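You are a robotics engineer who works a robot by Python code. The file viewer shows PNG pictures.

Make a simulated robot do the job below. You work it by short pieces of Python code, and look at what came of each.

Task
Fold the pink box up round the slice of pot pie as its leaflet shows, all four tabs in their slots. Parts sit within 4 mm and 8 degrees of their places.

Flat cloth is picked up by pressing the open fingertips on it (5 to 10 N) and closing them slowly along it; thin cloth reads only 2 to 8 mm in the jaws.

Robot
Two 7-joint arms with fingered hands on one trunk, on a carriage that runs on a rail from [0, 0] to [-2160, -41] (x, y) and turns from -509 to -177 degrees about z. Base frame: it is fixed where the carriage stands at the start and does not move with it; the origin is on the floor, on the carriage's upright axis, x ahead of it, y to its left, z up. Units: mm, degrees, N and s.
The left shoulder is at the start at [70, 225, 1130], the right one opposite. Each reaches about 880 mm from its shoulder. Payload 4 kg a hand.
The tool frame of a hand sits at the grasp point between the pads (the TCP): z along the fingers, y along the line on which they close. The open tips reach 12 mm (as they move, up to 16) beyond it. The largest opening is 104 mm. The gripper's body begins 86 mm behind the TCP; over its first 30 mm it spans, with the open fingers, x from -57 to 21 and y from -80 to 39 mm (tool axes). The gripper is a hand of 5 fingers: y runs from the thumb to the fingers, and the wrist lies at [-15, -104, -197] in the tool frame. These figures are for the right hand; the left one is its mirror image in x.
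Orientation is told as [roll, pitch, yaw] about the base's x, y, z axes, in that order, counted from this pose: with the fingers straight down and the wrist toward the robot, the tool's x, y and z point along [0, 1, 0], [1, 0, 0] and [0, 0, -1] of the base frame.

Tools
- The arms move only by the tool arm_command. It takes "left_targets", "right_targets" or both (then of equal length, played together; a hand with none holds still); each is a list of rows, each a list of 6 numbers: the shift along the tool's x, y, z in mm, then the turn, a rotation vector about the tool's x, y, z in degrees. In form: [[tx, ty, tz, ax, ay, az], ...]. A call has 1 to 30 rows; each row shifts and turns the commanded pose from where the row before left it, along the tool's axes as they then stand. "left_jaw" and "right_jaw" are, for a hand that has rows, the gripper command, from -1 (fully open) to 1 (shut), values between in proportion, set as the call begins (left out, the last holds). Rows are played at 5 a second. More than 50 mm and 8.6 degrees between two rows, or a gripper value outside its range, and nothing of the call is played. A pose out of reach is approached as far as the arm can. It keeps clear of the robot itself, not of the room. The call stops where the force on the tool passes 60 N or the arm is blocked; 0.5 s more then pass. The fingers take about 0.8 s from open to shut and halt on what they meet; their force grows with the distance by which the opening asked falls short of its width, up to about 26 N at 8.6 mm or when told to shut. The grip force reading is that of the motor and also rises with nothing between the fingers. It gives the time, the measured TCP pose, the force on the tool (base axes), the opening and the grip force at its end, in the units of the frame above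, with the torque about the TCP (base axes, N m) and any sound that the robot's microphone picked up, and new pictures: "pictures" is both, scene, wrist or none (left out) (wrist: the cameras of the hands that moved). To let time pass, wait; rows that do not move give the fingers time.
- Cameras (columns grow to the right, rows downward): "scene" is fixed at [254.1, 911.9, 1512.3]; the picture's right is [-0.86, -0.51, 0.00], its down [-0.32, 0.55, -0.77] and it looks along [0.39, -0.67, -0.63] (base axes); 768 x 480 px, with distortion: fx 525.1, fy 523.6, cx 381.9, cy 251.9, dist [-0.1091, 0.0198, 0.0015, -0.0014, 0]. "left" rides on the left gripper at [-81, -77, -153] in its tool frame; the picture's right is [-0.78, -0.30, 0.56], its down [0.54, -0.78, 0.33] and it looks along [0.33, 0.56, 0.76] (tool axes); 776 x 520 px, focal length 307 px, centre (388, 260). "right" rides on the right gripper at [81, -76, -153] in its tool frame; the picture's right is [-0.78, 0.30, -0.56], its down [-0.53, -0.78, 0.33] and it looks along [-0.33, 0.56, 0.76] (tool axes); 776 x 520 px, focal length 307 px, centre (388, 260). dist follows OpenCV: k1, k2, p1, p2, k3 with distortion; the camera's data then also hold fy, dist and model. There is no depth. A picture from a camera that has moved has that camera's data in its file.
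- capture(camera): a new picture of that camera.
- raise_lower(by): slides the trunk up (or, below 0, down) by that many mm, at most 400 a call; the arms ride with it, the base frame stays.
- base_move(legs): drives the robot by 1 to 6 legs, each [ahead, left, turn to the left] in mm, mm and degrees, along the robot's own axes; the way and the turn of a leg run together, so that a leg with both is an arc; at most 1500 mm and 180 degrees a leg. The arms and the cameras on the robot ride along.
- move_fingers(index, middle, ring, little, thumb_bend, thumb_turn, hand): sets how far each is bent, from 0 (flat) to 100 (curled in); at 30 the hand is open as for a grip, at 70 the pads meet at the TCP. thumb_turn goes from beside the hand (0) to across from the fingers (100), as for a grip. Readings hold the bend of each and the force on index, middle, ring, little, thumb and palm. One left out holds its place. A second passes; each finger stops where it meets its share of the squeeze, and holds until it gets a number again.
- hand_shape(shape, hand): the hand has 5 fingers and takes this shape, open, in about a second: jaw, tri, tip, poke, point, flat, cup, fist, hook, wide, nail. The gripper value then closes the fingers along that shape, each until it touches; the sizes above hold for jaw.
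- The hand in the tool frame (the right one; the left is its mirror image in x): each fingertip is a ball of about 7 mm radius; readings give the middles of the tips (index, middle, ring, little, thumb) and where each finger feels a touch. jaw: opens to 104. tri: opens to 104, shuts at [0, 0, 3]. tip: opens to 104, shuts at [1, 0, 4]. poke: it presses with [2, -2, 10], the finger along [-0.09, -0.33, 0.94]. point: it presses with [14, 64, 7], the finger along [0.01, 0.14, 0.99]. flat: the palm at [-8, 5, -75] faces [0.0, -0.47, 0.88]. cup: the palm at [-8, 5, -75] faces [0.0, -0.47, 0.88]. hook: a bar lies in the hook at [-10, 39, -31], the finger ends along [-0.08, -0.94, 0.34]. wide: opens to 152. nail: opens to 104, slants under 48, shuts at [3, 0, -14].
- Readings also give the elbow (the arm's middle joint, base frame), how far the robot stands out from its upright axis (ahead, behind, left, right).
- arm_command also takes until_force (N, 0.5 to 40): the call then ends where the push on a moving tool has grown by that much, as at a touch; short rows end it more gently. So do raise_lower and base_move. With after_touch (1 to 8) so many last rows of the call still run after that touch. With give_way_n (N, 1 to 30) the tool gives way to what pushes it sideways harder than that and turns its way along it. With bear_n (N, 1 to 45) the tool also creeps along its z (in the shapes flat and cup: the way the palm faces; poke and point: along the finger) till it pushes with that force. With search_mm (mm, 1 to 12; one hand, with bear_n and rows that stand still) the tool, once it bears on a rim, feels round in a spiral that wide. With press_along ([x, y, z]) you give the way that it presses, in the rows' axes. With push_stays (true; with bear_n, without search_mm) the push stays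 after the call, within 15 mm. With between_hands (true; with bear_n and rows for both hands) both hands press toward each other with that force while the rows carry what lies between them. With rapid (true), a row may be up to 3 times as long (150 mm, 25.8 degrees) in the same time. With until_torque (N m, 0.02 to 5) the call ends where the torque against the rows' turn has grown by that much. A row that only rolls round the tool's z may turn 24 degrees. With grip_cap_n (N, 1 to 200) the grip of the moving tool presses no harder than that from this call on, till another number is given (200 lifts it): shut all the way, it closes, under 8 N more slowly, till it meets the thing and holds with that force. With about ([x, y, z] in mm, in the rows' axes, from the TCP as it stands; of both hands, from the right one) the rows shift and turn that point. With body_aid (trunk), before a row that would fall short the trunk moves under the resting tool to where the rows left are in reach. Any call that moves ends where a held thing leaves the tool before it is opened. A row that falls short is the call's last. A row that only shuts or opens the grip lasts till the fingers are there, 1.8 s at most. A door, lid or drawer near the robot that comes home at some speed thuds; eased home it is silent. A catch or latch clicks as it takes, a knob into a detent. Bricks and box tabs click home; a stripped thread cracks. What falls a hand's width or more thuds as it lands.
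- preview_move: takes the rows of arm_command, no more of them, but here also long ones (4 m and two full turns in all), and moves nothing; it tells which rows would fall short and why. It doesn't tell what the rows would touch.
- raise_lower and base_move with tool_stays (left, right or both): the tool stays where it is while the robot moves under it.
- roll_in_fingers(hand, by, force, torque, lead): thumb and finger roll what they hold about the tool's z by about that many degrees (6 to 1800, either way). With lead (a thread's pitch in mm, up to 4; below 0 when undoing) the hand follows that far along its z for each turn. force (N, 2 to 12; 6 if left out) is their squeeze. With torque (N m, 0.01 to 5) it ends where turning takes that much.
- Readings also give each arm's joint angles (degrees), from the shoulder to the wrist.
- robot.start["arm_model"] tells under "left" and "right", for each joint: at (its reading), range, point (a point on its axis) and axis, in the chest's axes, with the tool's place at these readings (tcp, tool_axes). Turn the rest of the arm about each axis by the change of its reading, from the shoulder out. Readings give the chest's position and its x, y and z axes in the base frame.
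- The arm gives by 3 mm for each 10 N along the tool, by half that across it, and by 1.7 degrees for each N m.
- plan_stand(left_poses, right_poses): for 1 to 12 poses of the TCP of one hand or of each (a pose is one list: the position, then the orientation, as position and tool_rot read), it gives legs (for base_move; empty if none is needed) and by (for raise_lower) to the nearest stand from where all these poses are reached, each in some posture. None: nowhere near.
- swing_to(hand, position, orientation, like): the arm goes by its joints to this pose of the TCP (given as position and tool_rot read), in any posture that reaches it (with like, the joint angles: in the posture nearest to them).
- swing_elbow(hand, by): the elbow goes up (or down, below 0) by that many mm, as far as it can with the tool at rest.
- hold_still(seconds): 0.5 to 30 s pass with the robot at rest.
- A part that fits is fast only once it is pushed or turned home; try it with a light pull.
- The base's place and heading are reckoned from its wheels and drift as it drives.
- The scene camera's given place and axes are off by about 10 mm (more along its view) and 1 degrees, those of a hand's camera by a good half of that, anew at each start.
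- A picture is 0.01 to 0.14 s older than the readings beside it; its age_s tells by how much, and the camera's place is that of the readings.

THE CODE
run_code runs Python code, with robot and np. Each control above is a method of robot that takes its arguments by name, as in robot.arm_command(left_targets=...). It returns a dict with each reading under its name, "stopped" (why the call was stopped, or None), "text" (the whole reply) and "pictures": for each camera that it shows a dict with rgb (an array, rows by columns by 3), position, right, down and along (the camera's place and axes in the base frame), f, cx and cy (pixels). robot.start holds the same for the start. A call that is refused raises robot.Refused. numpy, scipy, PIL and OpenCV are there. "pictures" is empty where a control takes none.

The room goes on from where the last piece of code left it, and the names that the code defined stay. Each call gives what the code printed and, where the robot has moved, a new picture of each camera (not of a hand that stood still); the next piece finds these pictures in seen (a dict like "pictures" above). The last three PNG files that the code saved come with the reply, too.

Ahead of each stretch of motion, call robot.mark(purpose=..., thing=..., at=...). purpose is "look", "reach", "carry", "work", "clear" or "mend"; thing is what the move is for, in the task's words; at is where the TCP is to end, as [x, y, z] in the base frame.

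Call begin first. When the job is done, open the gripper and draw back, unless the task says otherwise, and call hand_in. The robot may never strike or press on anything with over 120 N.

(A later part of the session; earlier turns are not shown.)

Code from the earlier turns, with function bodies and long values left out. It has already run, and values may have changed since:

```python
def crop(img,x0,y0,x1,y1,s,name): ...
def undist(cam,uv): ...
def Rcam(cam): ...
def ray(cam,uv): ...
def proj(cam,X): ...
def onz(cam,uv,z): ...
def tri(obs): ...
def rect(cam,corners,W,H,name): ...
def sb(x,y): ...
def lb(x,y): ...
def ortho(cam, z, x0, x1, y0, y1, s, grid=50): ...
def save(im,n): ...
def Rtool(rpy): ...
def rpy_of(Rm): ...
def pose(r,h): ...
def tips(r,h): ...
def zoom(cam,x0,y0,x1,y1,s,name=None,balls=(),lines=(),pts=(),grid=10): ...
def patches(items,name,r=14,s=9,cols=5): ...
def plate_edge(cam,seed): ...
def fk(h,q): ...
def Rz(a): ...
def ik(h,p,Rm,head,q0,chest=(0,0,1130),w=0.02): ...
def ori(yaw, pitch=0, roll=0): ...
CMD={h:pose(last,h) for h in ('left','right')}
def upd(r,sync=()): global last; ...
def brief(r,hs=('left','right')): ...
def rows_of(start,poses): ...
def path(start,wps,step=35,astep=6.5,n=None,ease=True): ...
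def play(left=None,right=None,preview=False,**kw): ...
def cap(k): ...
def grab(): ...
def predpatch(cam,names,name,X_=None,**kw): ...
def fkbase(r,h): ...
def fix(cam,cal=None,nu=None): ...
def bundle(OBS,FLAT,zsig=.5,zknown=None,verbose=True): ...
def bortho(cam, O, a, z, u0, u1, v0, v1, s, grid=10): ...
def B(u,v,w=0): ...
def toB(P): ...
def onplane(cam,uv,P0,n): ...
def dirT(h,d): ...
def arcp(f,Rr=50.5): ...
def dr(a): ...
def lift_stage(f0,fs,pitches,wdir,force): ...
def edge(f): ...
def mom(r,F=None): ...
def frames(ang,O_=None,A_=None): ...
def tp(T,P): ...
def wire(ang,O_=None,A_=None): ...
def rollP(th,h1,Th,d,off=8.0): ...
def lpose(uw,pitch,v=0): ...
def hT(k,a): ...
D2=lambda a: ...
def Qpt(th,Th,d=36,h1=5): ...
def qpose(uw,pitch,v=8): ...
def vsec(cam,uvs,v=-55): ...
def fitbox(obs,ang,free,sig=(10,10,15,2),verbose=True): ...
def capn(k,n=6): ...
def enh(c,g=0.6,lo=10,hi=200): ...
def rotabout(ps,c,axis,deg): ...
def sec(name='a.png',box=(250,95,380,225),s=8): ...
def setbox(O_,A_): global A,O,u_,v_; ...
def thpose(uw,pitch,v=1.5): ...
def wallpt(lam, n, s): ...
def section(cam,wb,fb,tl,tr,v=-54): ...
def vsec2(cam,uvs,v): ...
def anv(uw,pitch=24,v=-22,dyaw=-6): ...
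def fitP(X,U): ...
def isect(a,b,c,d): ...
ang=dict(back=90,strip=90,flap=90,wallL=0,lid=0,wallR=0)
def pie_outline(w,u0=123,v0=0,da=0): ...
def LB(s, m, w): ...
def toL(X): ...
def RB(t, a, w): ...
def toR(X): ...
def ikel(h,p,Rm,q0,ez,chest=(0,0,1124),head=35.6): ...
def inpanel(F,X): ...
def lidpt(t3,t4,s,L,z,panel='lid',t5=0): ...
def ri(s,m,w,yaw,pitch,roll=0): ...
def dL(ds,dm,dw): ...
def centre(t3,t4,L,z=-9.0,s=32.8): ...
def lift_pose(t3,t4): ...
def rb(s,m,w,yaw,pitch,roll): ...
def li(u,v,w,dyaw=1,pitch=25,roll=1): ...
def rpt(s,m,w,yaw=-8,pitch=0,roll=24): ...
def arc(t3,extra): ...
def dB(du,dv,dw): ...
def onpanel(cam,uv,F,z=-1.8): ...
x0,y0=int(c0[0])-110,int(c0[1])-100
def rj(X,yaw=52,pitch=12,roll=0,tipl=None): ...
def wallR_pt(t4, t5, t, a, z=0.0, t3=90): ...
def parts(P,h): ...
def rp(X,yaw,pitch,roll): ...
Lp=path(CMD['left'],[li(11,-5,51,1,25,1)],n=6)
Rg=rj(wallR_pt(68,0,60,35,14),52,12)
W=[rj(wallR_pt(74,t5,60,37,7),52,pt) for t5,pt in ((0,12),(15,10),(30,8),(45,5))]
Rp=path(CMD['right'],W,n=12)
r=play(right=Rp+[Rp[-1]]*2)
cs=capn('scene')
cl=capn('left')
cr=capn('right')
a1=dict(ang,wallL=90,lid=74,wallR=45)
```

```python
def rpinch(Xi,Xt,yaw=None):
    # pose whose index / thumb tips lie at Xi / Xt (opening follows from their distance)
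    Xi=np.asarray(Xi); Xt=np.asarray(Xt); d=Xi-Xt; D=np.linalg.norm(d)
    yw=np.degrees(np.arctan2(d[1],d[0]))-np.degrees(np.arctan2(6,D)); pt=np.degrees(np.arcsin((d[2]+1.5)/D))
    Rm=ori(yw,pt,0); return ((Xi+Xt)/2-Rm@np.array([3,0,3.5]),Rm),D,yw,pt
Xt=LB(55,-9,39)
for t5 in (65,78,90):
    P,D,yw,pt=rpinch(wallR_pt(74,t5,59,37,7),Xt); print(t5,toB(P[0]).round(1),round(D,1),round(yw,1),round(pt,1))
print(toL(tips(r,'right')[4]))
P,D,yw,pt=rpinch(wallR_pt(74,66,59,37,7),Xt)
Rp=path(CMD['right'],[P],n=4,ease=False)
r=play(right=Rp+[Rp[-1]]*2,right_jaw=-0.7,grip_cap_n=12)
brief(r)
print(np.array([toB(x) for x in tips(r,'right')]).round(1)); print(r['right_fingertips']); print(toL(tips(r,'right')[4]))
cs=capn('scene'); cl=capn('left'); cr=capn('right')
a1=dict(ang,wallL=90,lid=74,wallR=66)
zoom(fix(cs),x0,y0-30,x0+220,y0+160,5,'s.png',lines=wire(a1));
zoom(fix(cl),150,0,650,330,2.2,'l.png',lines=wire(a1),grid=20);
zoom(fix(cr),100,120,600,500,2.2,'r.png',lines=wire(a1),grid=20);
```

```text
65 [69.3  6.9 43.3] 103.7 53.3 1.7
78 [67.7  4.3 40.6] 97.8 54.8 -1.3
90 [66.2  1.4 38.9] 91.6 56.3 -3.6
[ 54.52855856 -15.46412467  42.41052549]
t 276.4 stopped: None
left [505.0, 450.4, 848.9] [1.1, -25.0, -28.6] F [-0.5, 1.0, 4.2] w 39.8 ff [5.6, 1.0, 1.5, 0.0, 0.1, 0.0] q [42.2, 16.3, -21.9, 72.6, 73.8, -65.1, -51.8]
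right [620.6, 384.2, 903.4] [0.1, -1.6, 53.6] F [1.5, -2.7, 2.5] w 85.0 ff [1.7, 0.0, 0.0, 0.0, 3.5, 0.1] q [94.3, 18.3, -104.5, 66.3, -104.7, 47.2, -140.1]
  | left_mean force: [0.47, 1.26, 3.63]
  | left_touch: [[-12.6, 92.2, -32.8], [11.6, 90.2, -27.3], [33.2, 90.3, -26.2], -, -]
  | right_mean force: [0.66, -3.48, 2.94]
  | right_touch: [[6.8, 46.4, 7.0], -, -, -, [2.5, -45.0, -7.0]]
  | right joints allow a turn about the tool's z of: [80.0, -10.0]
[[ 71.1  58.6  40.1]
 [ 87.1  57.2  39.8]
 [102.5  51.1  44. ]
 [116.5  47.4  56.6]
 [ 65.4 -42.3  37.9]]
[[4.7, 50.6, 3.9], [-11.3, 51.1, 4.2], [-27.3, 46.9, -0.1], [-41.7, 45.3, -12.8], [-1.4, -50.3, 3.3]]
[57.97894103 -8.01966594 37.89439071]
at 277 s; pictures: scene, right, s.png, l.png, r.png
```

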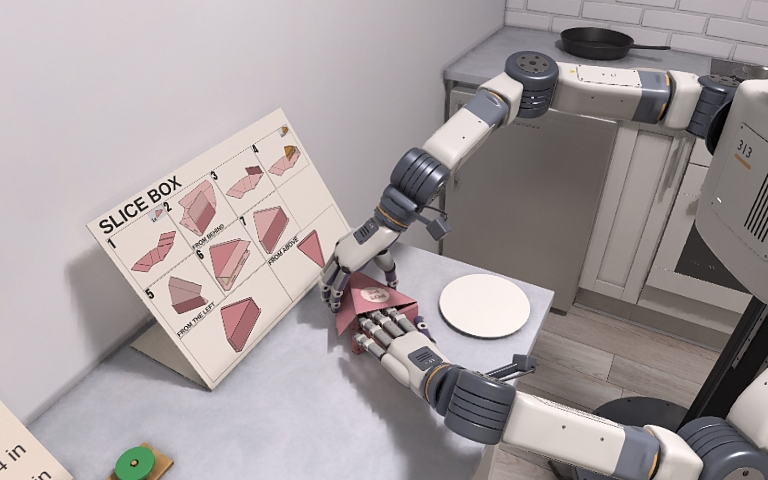

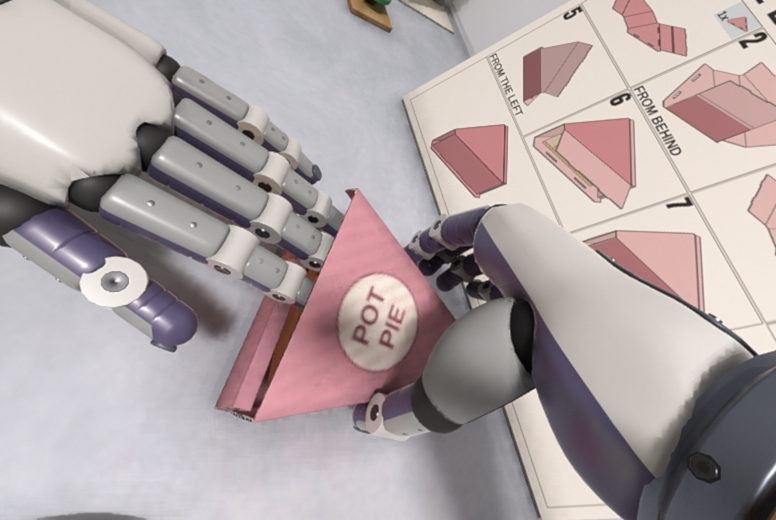

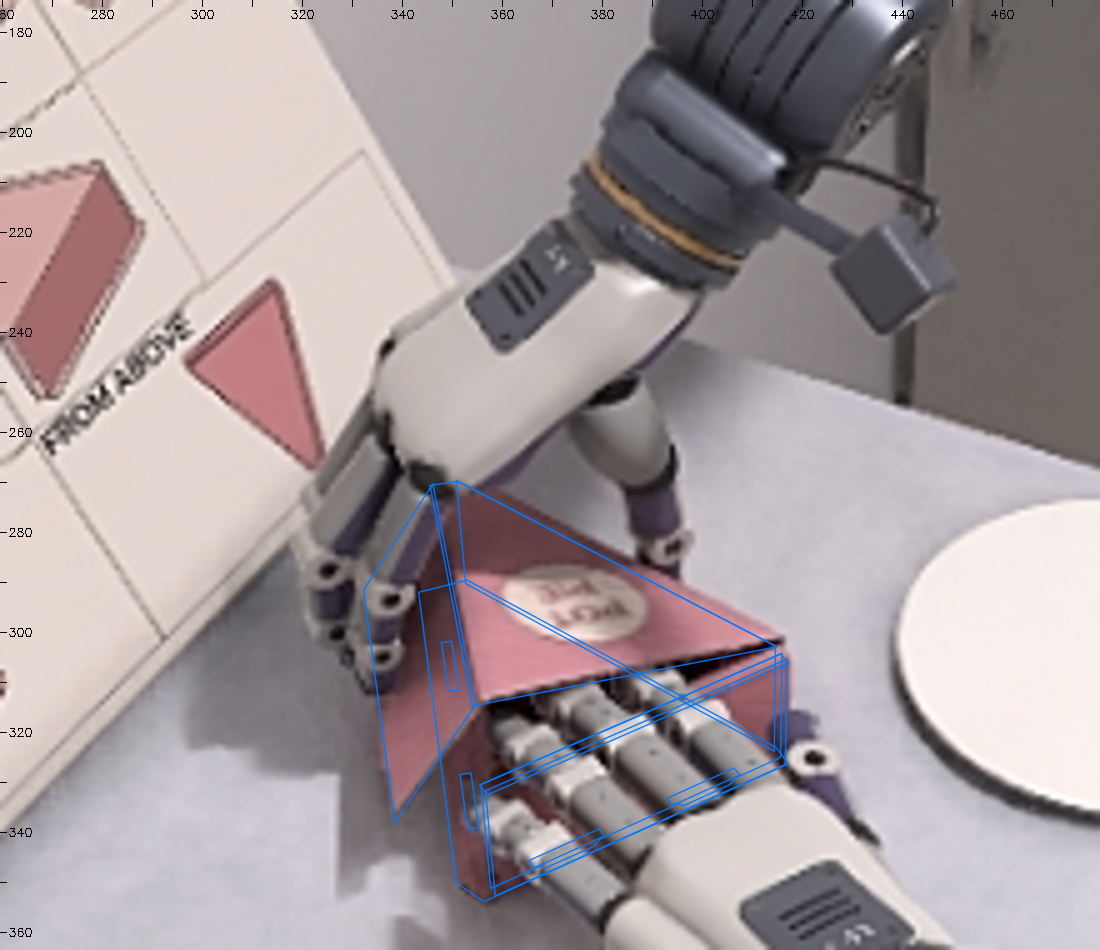

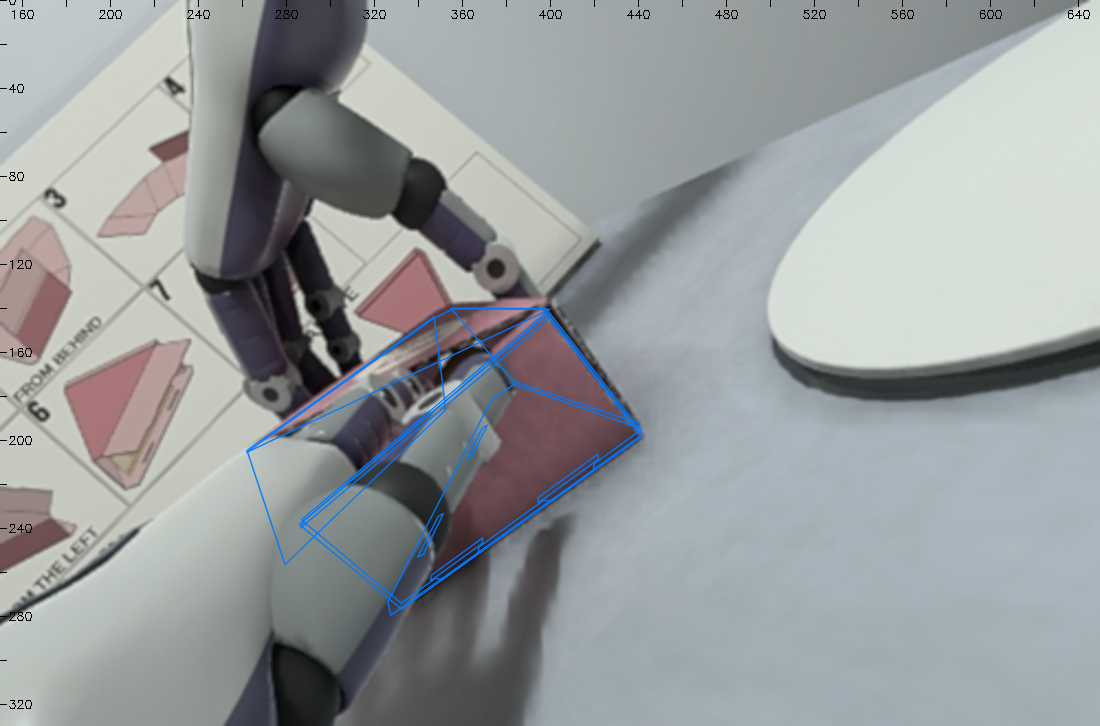

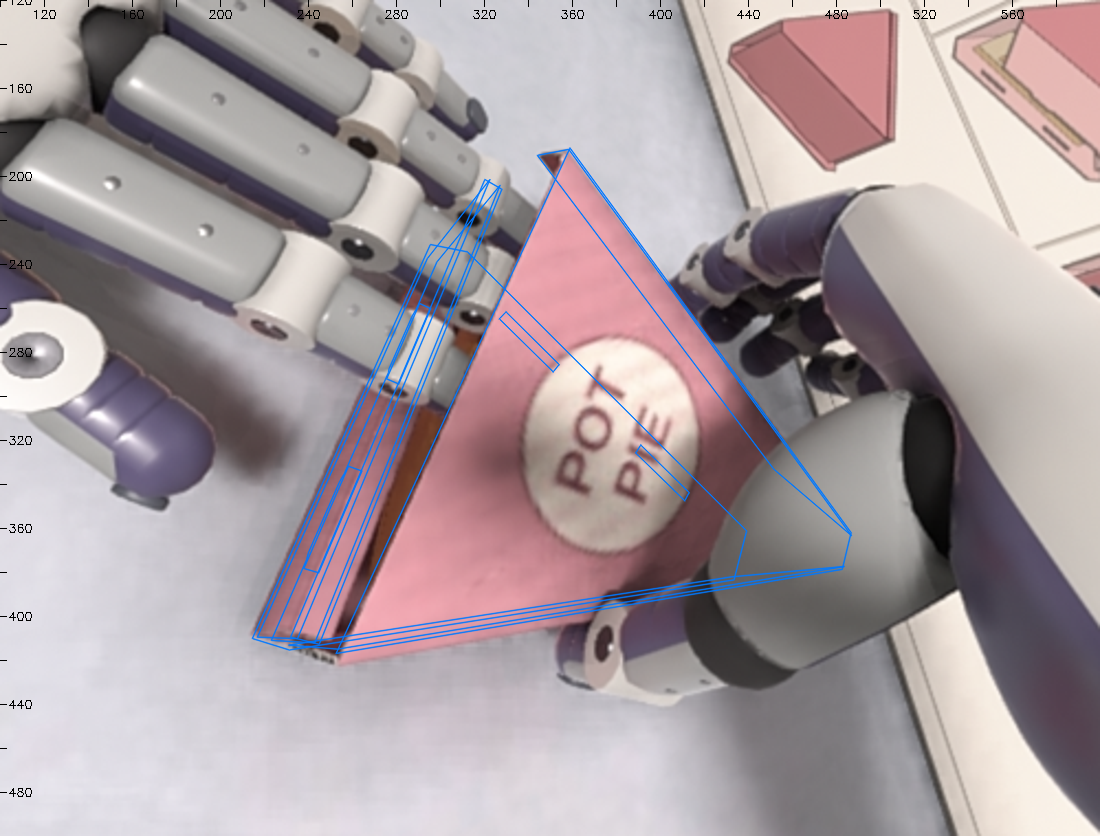

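```python
Xt=LB(56.5,-8.5,38.5)
P,D,yw,pt=rpinch(wallR_pt(74,89,59,37,7),Xt); print(toB(P[0]),D,yw,pt, toB(CMD['right'][0]))
Rp=path(CMD['right'],[P],n=2,ease=False)
r=play(right=Rp+[Rp[-1]]*3,right_jaw=-0.54)
brief(r)
print(np.array([toB(x) for x in tips(r,'right')]).round(1)); print(r['right_fingertips']); print(toL(tips(r,'right')[4]))
cs=capn('scene'); cl=capn('left'); cr=capn('right')
a1=dict(ang,wallL=88,lid=75,wallR=86)
zoom(fix(cs),x0,y0-30,x0+220,y0+160,5,'s.png',lines=wire(a1));
zoom(fix(cl),150,0,650,330,2.2,'l.png',lines=wire(a1),grid=20);
zoom(fix(cr),100,120,600,500,2.2,'r.png',lines=wire(a1),grid=20);
```

```text
[66.9206281   2.14696821 38.75000615] 91.1374951858927 56.89813014854735 -3.1383317358454343 [69.17039705  6.74505613 43.06356909]
t 278.3 stopped: None
left [505.0, 450.4, 849.3] [1.1, -25.0, -28.7] F [-0.6, 1.3, 3.4] w 40.3 ff [5.6, 0.7, 1.1, 0.0, 0.0, 0.1] q [42.2, 16.3, -21.8, 72.6, 73.8, -65.1, -51.9]
right [614.3, 380.5, 899.2] [0.1, 3.1, 57.2] F [0.6, -0.3, 1.3] w 79.7 ff [1.2, 0.0, 0.1, 0.0, 1.3, 0.1] q [93.4, 16.8, -102.9, 62.2, -97.6, 50.4, -150.3]
  | left_mean force: [0.43, 0.98, 3.73]
  | left_touch: [[-12.9, 93.5, -29.8], [10.5, 89.1, -27.0], [33.3, 89.5, -27.0], -, -]
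  | right_mean force: [-0.24, -3.16, 2.61]
  | right_touch: [[6.8, 40.2, 5.8], -, -, -, [2.7, -38.9, -2.7]]
  | right joints allow a turn about the tool's z of: [80.0, -10.0]
[[ 64.1  45.4  31.6]
 [ 80.7  46.9  32. ]
 [ 95.9  43.   36.2]
 [110.3  43.9  49.2]
 [ 63.7 -43.1  37.1]]
[[4.5, 44.2, 4.4], [-12.0, 46.6, 3.9], [-27.4, 43.3, -0.2], [-41.7, 44.2, -13.3], [0.1, -44.4, 3.7]]
[56.12316252 -8.14335005 37.10669352]
at 279 s; pictures: scene, right, s.png, l.png, r.png
```

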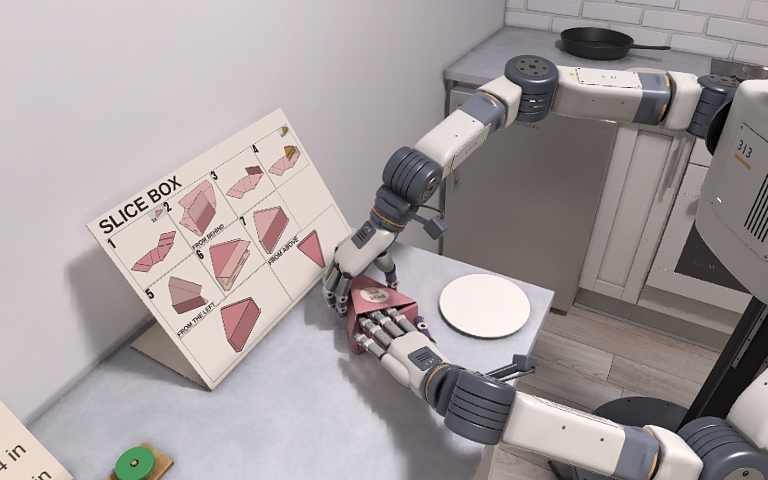

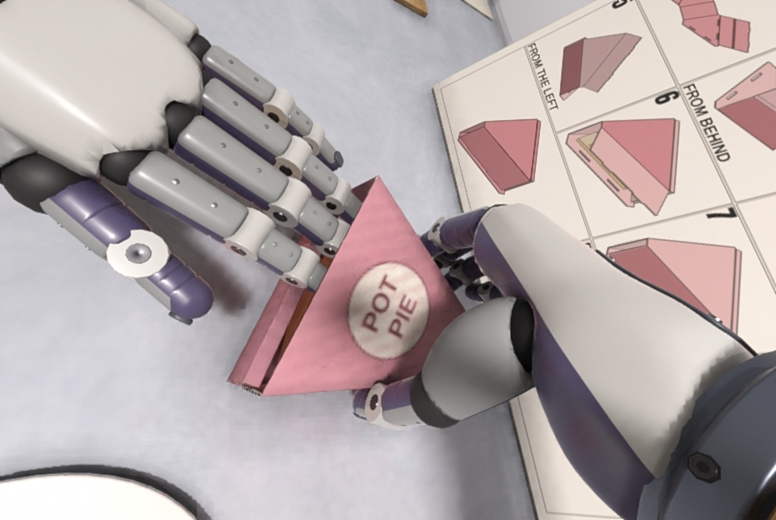

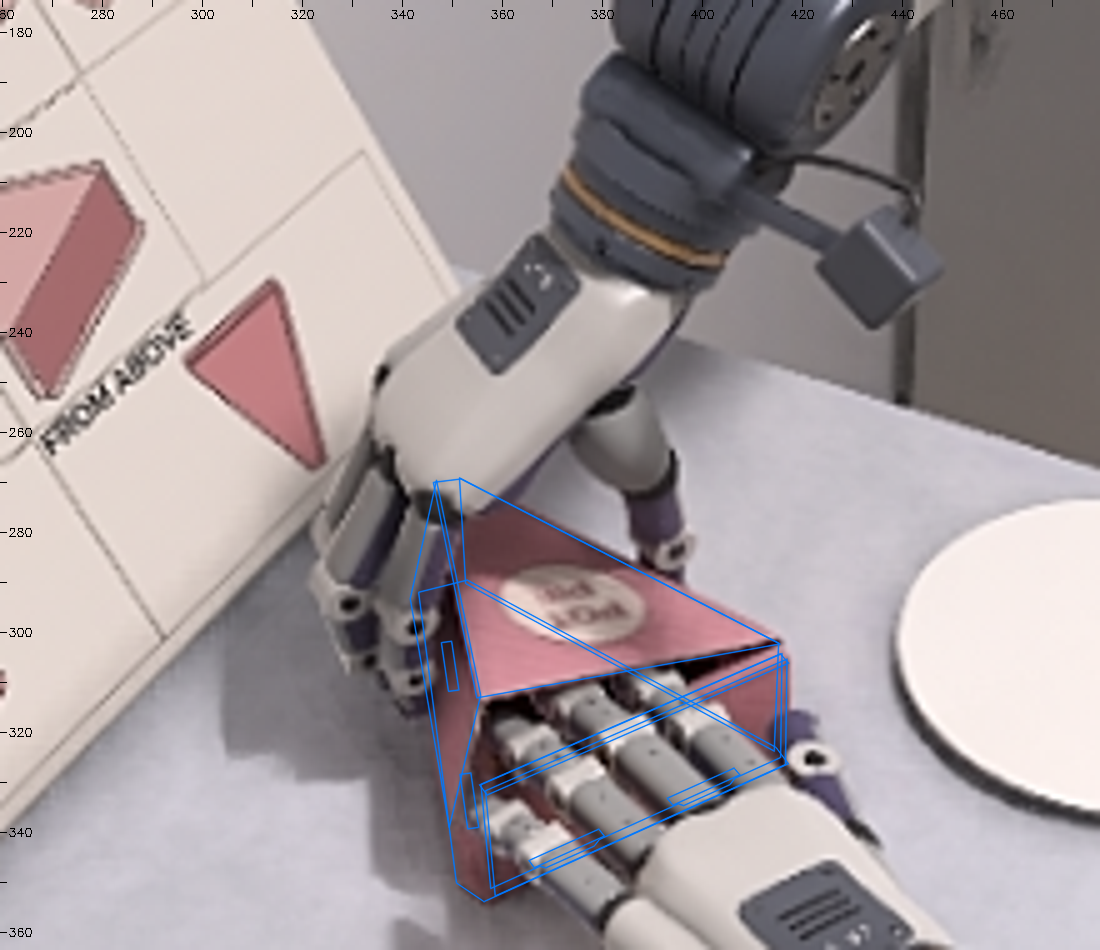

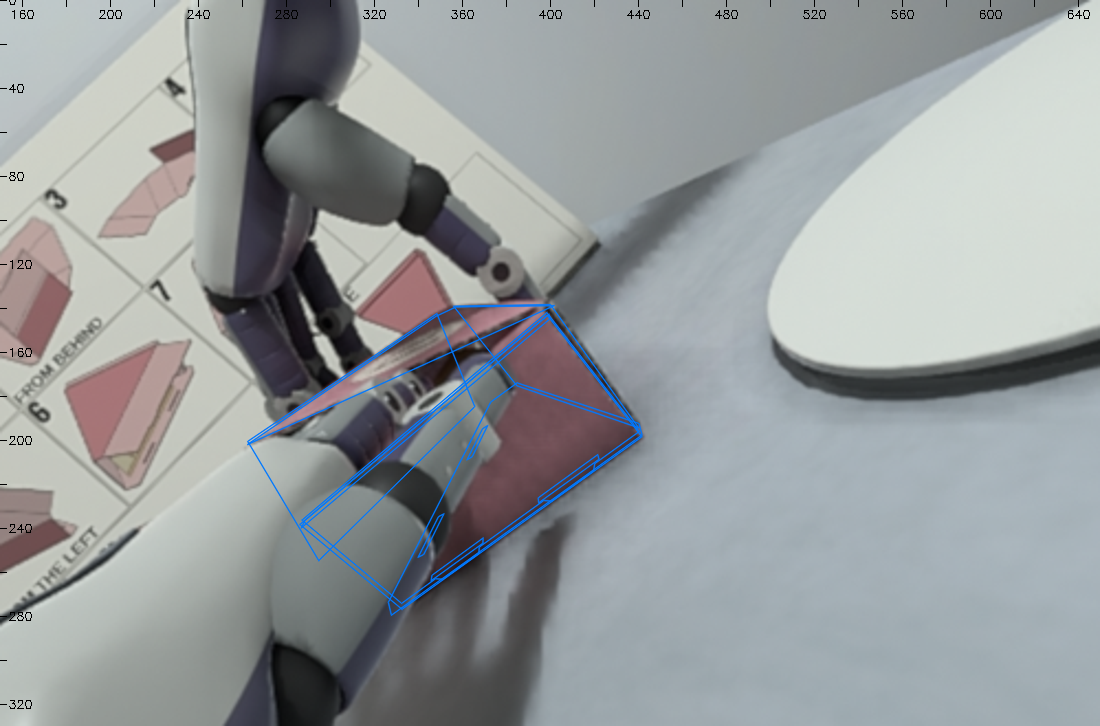

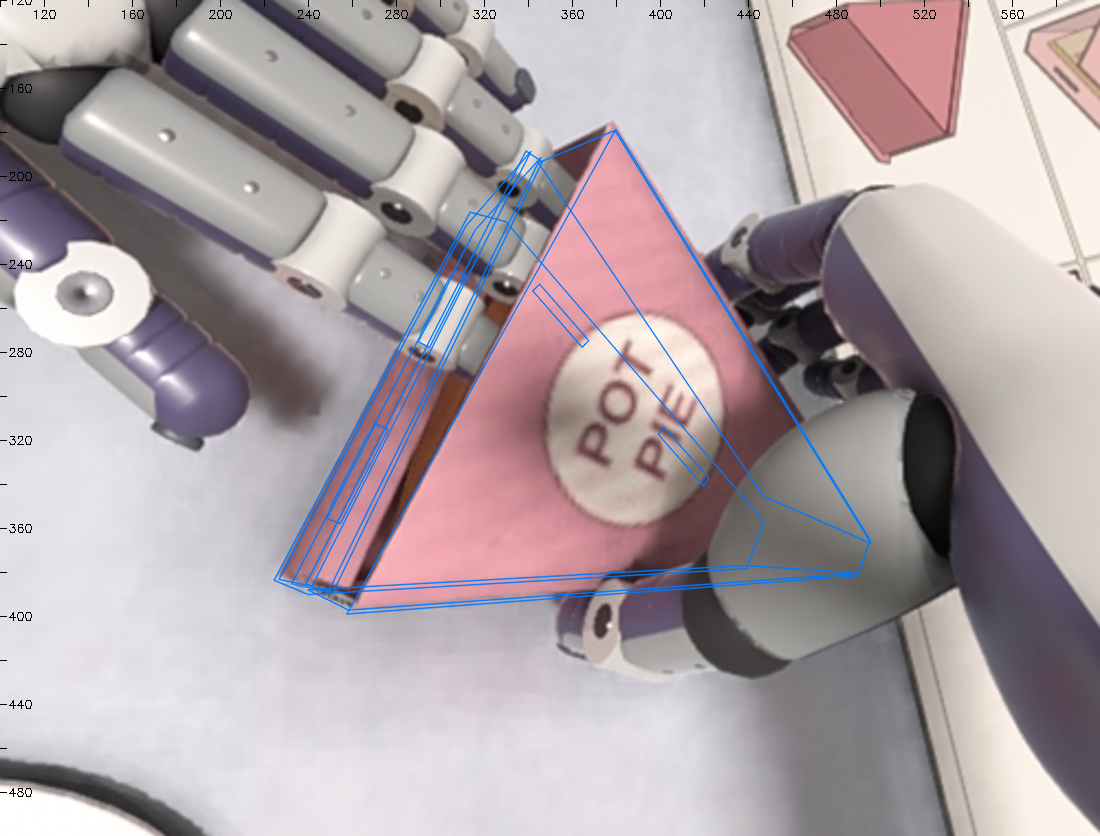

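```python
cs=capn('scene',12); cr=capn('right',8)
zoom(fix(cs),330,260,430,365,10,'s.png',grid=5);
zoom(fix(cr),210,160,430,420,4.5,'r.png',grid=10);
rr=robot.capture(camera='scene'); print(rr['text'][:1500])
```

```text
taken
at 279 s; pictures: s.png, r.png
```

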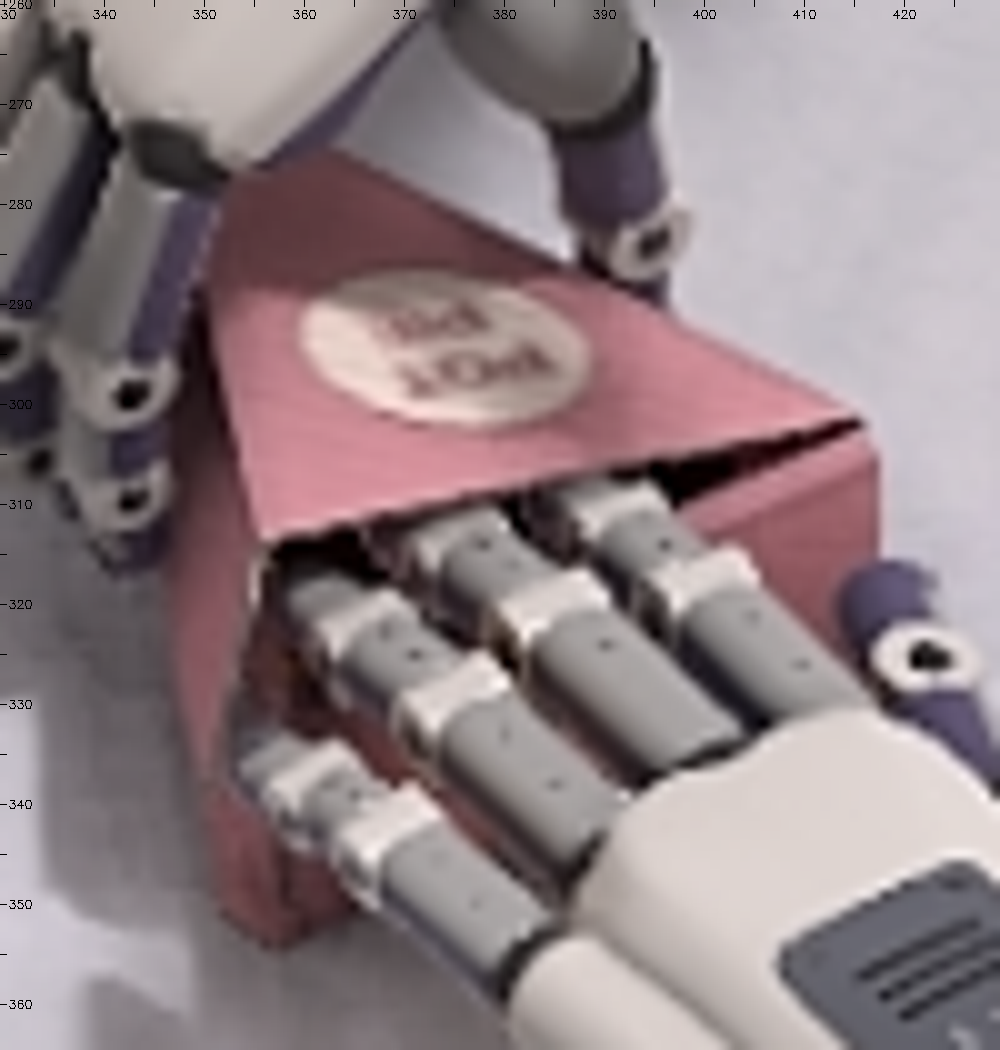

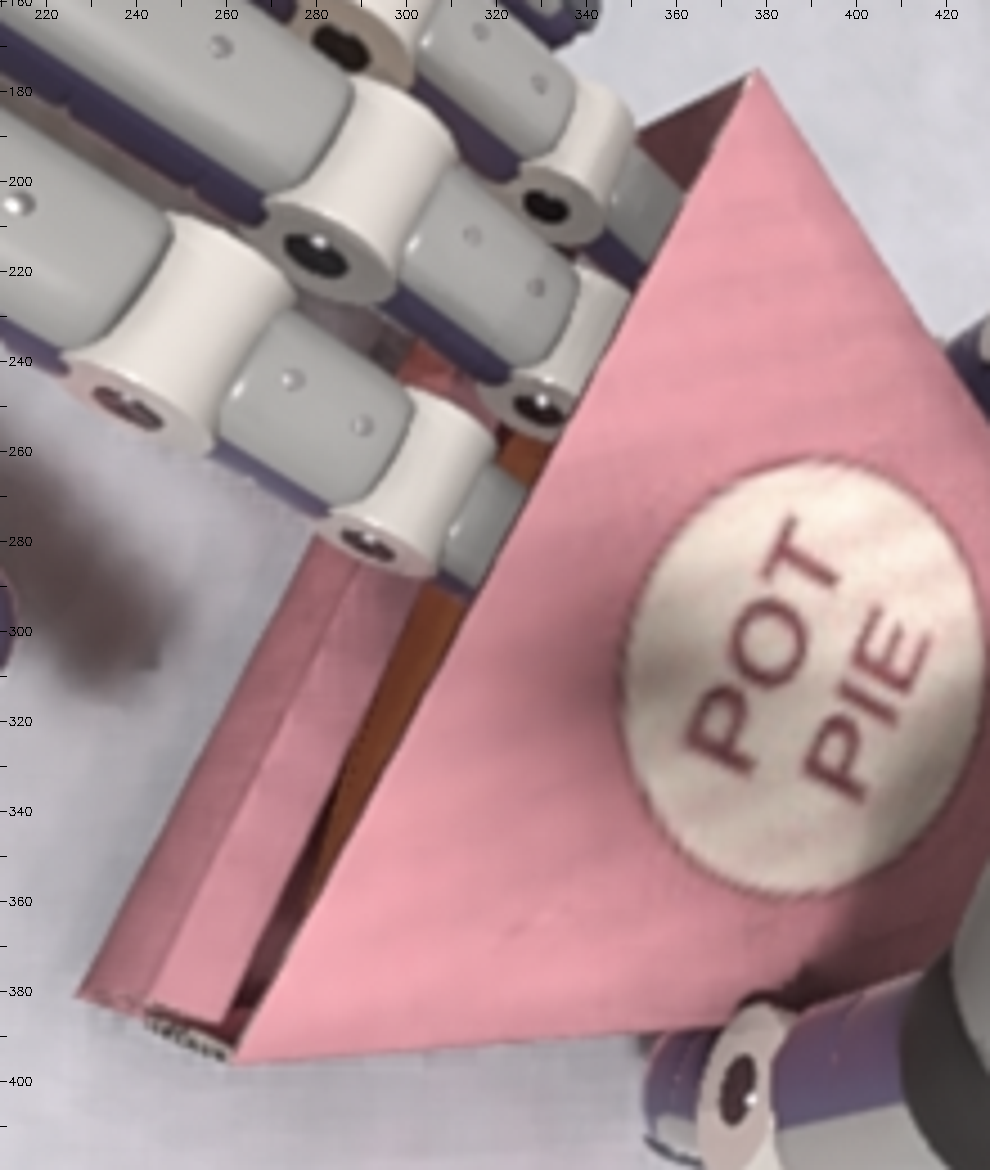

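```python
obs=[(cs,(415.5,301.8),'lid',(26.5,-102.1)),(cs,(355.8,313.3),'lid',(103,-184)),(cs,(350.5,339),'wallR',(147.3,-205.5)),
     (cs,(356.5,354),'floor',(0,59.5)),(cs,(351.3,350.5),'floor',(11.5,63.5)),
     (cr,(262,396),'lid',(26.5,-102.1)),(cr,(378,175),'lid',(103,-184)),(cr,(226.5,381),'floor',(-0.9,-56))]
a2,O2,A2=fitbox(obs,dict(ang,wallL=88,lid=75,wallR=86),['wallL','lid','wallR'],sig=(1,1,1,0.5))
F=frames(a2,O2,A2)
q=np.linalg.inv(F['wallR'])@np.r_[tips(r,'right')[0],1]; print('index in wall R',q)
c4a=tp(F['lid'],[(26.5,-102.1)])[0]; c4b=tp(F['lid'],[(155.5,-51.6)])[0]; ax=(c4b-c4a)/np.linalg.norm(c4b-c4a)
for d in (-12,12):
    P=rotabout(CMD['right'],c4a,ax,d); print(d,[toB(P[0]+P[1]@np.array(t)).round(1) for t in r['right_fingertips']])
for t4 in (75,80,84,87.5):
    print(t4,[toR(wallR_pt(t4,a2['wallR'],t,51,-0.0,t3=a2['wallL'])).round(1) for t in (25,44,90,109)])
```

```text
{'back': 90.0, 'strip': 90.0, 'flap': 90.0, 'wallL': 87.7, 'lid': 75.2, 'wallR': 88.6} [556.7 413.3 860.9] -28.39 res [[-1.1, 0.3], [-1.3, 0.4], [-0.0, 0.9], [-0.4, 0.7], [-0.9, 0.6], [-0.1, 0.4], [0.6, -0.0], [-1.0, 1.0]]
index in wall R [ 163.68301303 -145.08349454   -3.60848145    1.        ]
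-12 [array([66.9, 41.8, 17. ]), array([83.4, 43.4, 18.5]), array([98.2, 40.4, 24.6]), array([111.5,  43.8,  38.4]), array([ 64.9, -44.1,  39.4])]
12 [array([64.4, 47.8, 47.5]), array([81. , 49.2, 46.8]), array([96.4, 44.6, 49. ]), array([111.8,  43. ,  60.8]), array([ 63.3, -40.2,  36. ])]
75 [array([19.2,  7.3, 25.6]), array([37.8,  7.6, 21.8]), array([82.8,  8.6, 12.5]), array([101.4,   9. ,   8.7])]
80 [array([20.8,  5.5, 17.1]), array([39.6,  5.7, 14.4]), array([85.1,  6.1,  7.8]), array([103.9,   6.3,   5. ])]
84 [array([22.4,  3.8, 10.5]), array([41.3,  3.8,  8.7]), array([87.1,  3.9,  4.2]), array([106. ,   4. ,   2.3])]
87.5 [array([24.1,  1.9,  4.9]), array([43.1,  1.9,  3.8]), array([89. ,  1.9,  1.2]), array([108. ,   1.9,   0.1])]
at 279 s; pictures: none, as the robot has not moved
```

```python
Lw=[li(11,-5,58.5),li(-2,-5,62.5),li(-16,-5,65)]
Lp=path(CMD['left'],Lw[:1],n=2,ease=False)+path(Lw[0],Lw[1:],n=4,ease=False)+path(Lw[2],[li(-19,-2,68)],n=3,ease=False)
Rs=CMD['right']
Rp=[Rs]*6+[rotabout(Rs,c4a,ax,-d) for d in (1.5,4,6.5,9,11,12.3)]
robot.mark(purpose='work',thing="lower the pink box's lid, side tabs toward their slots",at=Rp[-1][0].round(0).tolist())
r=play(left=Lp,right=Rp+[Rp[-1]]*3)
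brief(r)
print(np.array([toB(x) for x in tips(r,'left')]).round(1))
print(np.array([toB(x) for x in tips(r,'right')]).round(1)); print(r['right_fingertips']); print(toL(tips(r,'right')[4]),toR(tips(r,'right')[0]))
cs=capn('scene',10); cl=capn('left'); cr=capn('right')
a1=dict(ang,wallL=88,lid=87.5,wallR=88)
zoom(fix(cs),330,260,430,365,10,'s.png',grid=5);
zoom(fix(cl),150,0,650,330,2.2,'l.png',lines=wire(a1),grid=20);
zoom(fix(cr),100,60,600,440,2.2,'r.png',lines=wire(a1),grid=20);
```

```text
t 280.8 stopped: stopped in row 9 (right hand): the held thing left the tool; the commanded pose is now the measured one
left [478.6, 465.6, 862.6] [0.9, -24.3, -28.7] F [0.6, 0.4, 0.4] w 39.9 ff [0.1, 0.3, 0.0, 0.0, 0.0, 0.1] q [41.3, 19.7, -20.4, 76.6, 75.1, -68.0, -50.1]
right [615.0, 380.5, 897.9] [-0.6, 4.9, 57.0] F [0.5, 0.1, 0.2] w 80.7 ff [0.5, 0.1, 0.0, 0.0, 0.0, 0.0] q [93.4, 15.4, -102.9, 60.0, -96.4, 52.4, -151.8]
  | right_touch: [[8.5, 43.6, 6.5], -, -, -, -]
  | left joints allow a turn about the tool's z of: [120.0, -160.0]
  | right joints allow a turn about the tool's z of: [80.0, -10.0]
  | stopped in row 9 (right hand): the held thing left the tool; the commanded pose is now the measured one
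[[-16.1  -2.8  64.2]
 [ -6.4  19.   62.9]
 [-14.8  42.7  64.3]
 [-41.8  63.5  67.6]
 [-61.1 -34.   66.9]]
[[ 63.3  49.7  29.5]
 [ 81.5  47.   29.4]
 [ 96.6  47.7  32.8]
 [110.9  48.   48.9]
 [ 64.5 -46.2  38.2]]
[[6.3, 48.2, 3.4], [-12.0, 46.6, 3.9], [-27.1, 47.8, 0.5], [-41.5, 47.6, -15.5], [-0.4, -47.9, 3.0]]
[ 55.72508306 -11.3326603   38.20677203] [53.35727866 14.11817026 29.52978491]
at 281 s; pictures: scene, left, s.png, l.png, r.png
```

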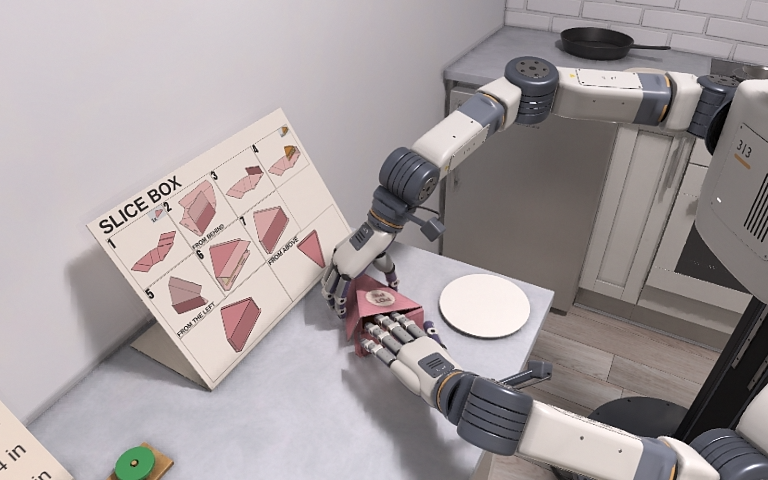

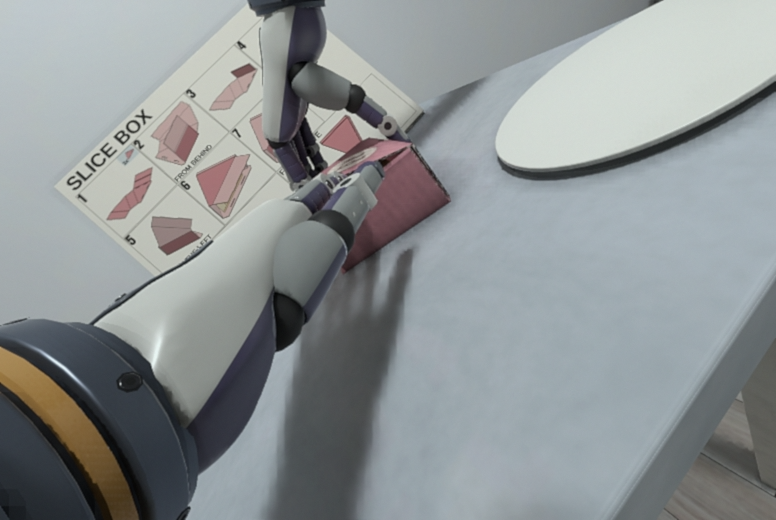

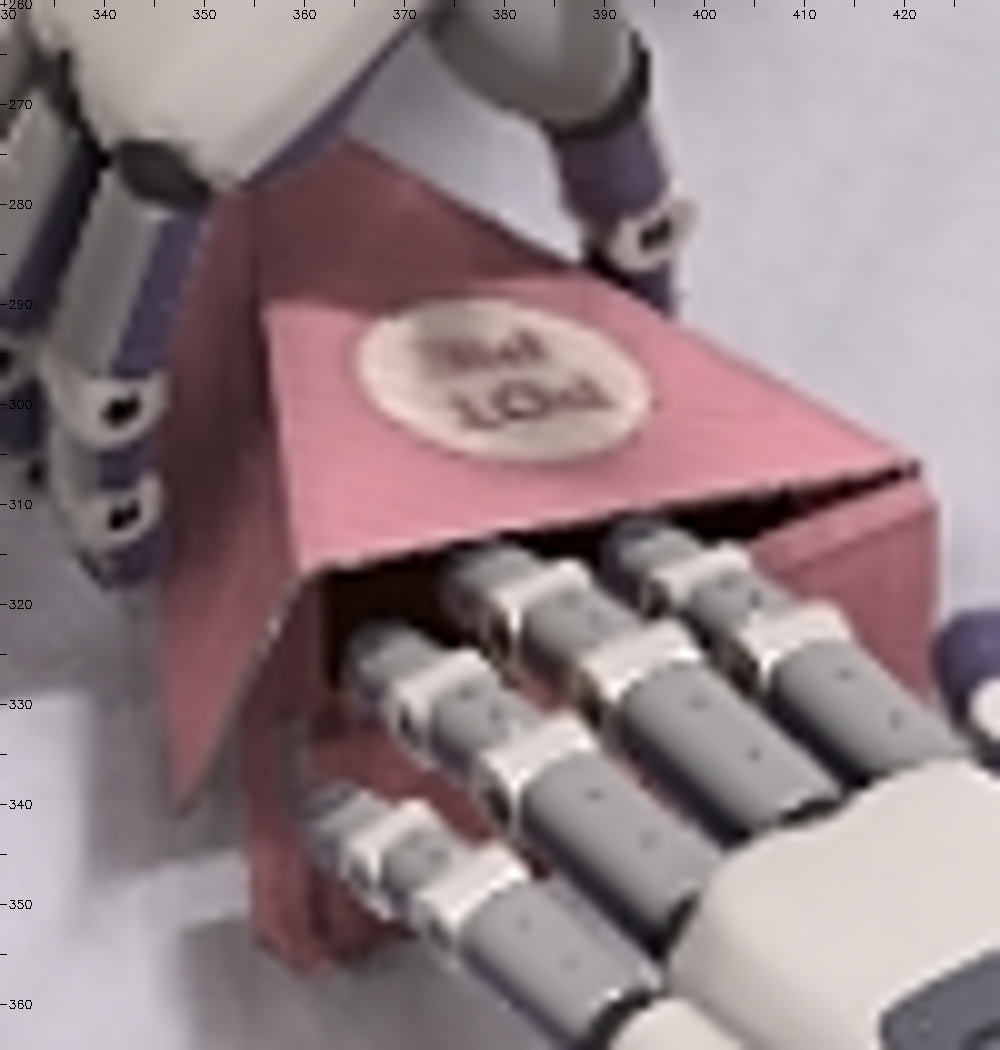

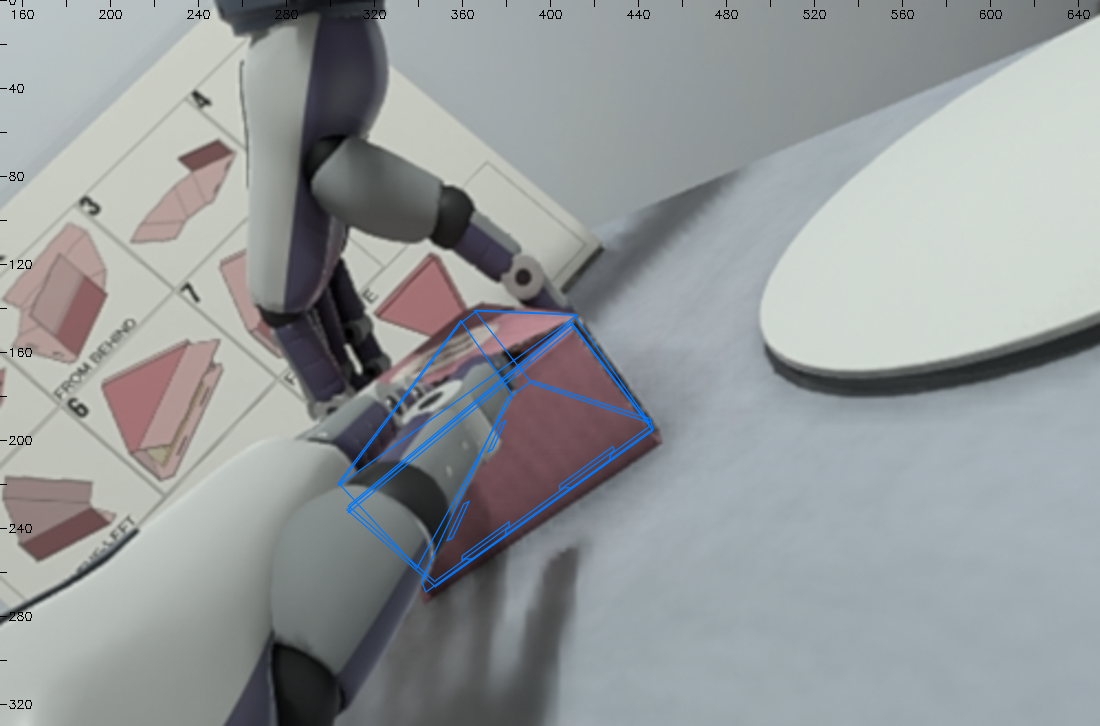

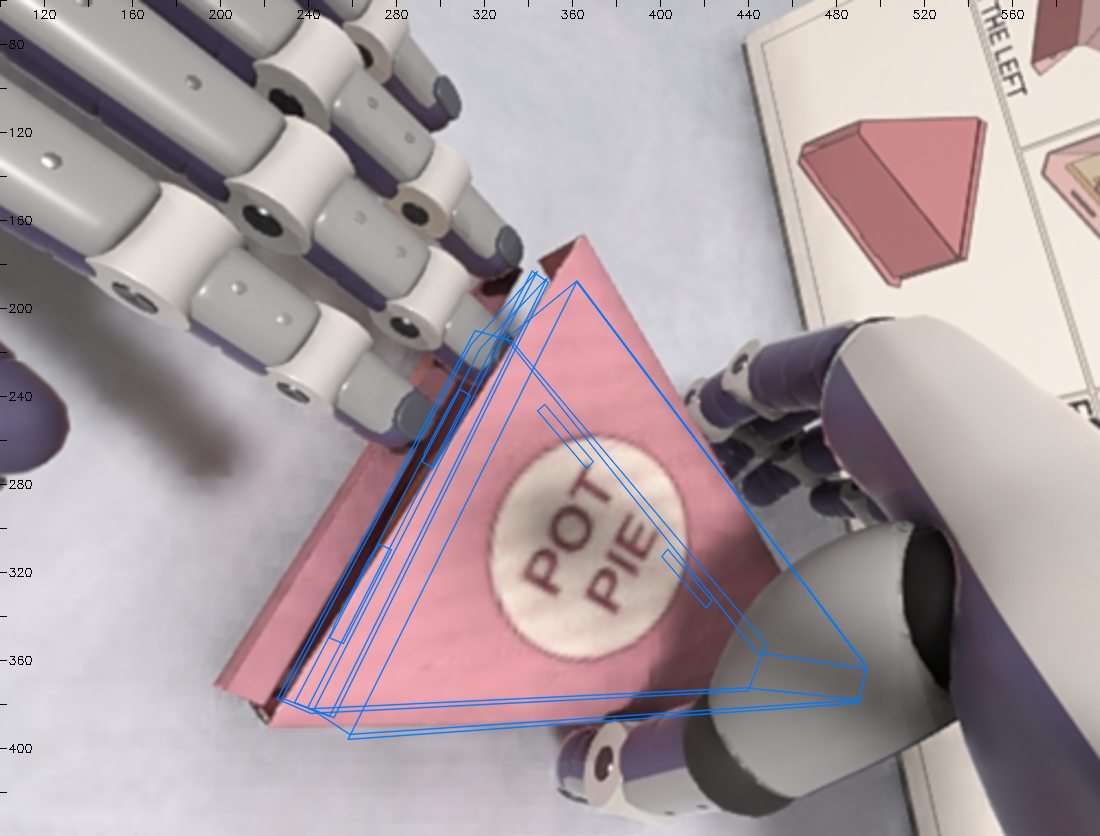

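```python
cr=capn('right',8); cl=capn('left',8)
zoom(fix(cr),180,150,460,410,4,'r.png',grid=10);
zoom(fix(cl),290,110,480,290,6,'l.png',grid=10);
print(r['text'])
```

```text
time_s: 280.8
left_position: [478.6, 465.6, 862.6]
left_tool_rot: [0.9, -24.3, -28.7]
left_contact_force: [0.6, 0.4, 0.4]
left_ft_torque: [-0.02, 0.02, 0.0]
left_grip_width: 39.9
left_grip_force: 0.0
left_shape: fingers
left_bend: [0.0, 1.0, 0.0, 1.0, 32.0, 0.0]
left_finger forces: [0.1, 0.3, 0.0, 0.0, 0.0, 0.1]
left_fingertips: [[-11.8, 96.3, -25.2], [9.8, 105.0, -19.5], [33.7, 98.3, -23.7], [55.2, 75.3, -37.3], [-41.8, 55.9, -46.9]]
left_joint angles: [41.3, 19.7, -20.4, 76.6, 75.1, -68.0, -50.1]
left_elbow: [48.0, 445.0, 906.7]
right_position: [615.0, 380.5, 897.9]
right_tool_rot: [-0.6, 4.9, 57.0]
right_contact_force: [0.5, 0.1, 0.2]
right_ft_torque: [0.02, -0.01, 0.01]
right_grip_width: 80.7
right_grip_force: 0.1
right_shape: jaw
right_bend: [38.0, 39.0, 39.0, 41.0, 39.0, 99.0]
right_finger forces: [0.5, 0.1, 0.0, 0.0, 0.0, 0.0]
right_fingertips: [[6.3, 48.2, 3.4], [-12.0, 46.6, 3.9], [-27.1, 47.8, 0.5], [-41.5, 47.6, -15.5], [-0.4, -47.9, 3.0]]
right_touch: [[8.5, 43.6, 6.5], -, -, -, -]
right_joint angles: [93.4, 15.4, -102.9, 60.0, -96.4, 52.4, -151.8]
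right_elbow: [501.1, -4.8, 1147.1]
left joints allow a turn about the tool's z of: [120.0, -160.0]
right joints allow a turn about the tool's z of: [80.0, -10.0]
trunk travel left (down, up): [-628.0, 312.0]
robot x, y, heading: [0.9, -0.2, 35.6]
stands out: [800.0, 2032.0, 1454.0, 373.0]
chest position: [-0.3, -0.5, 1132.5]
chest axes: [[0.8127, 0.5827, 0.0001], [-0.5827, 0.8127, 0.0005], [0.0002, -0.0005, 1.0]]
stopped in row 9 (right hand): the held thing left the tool; the commanded pose is now the measured one
at 281 s; pictures: r.png, l.png
```

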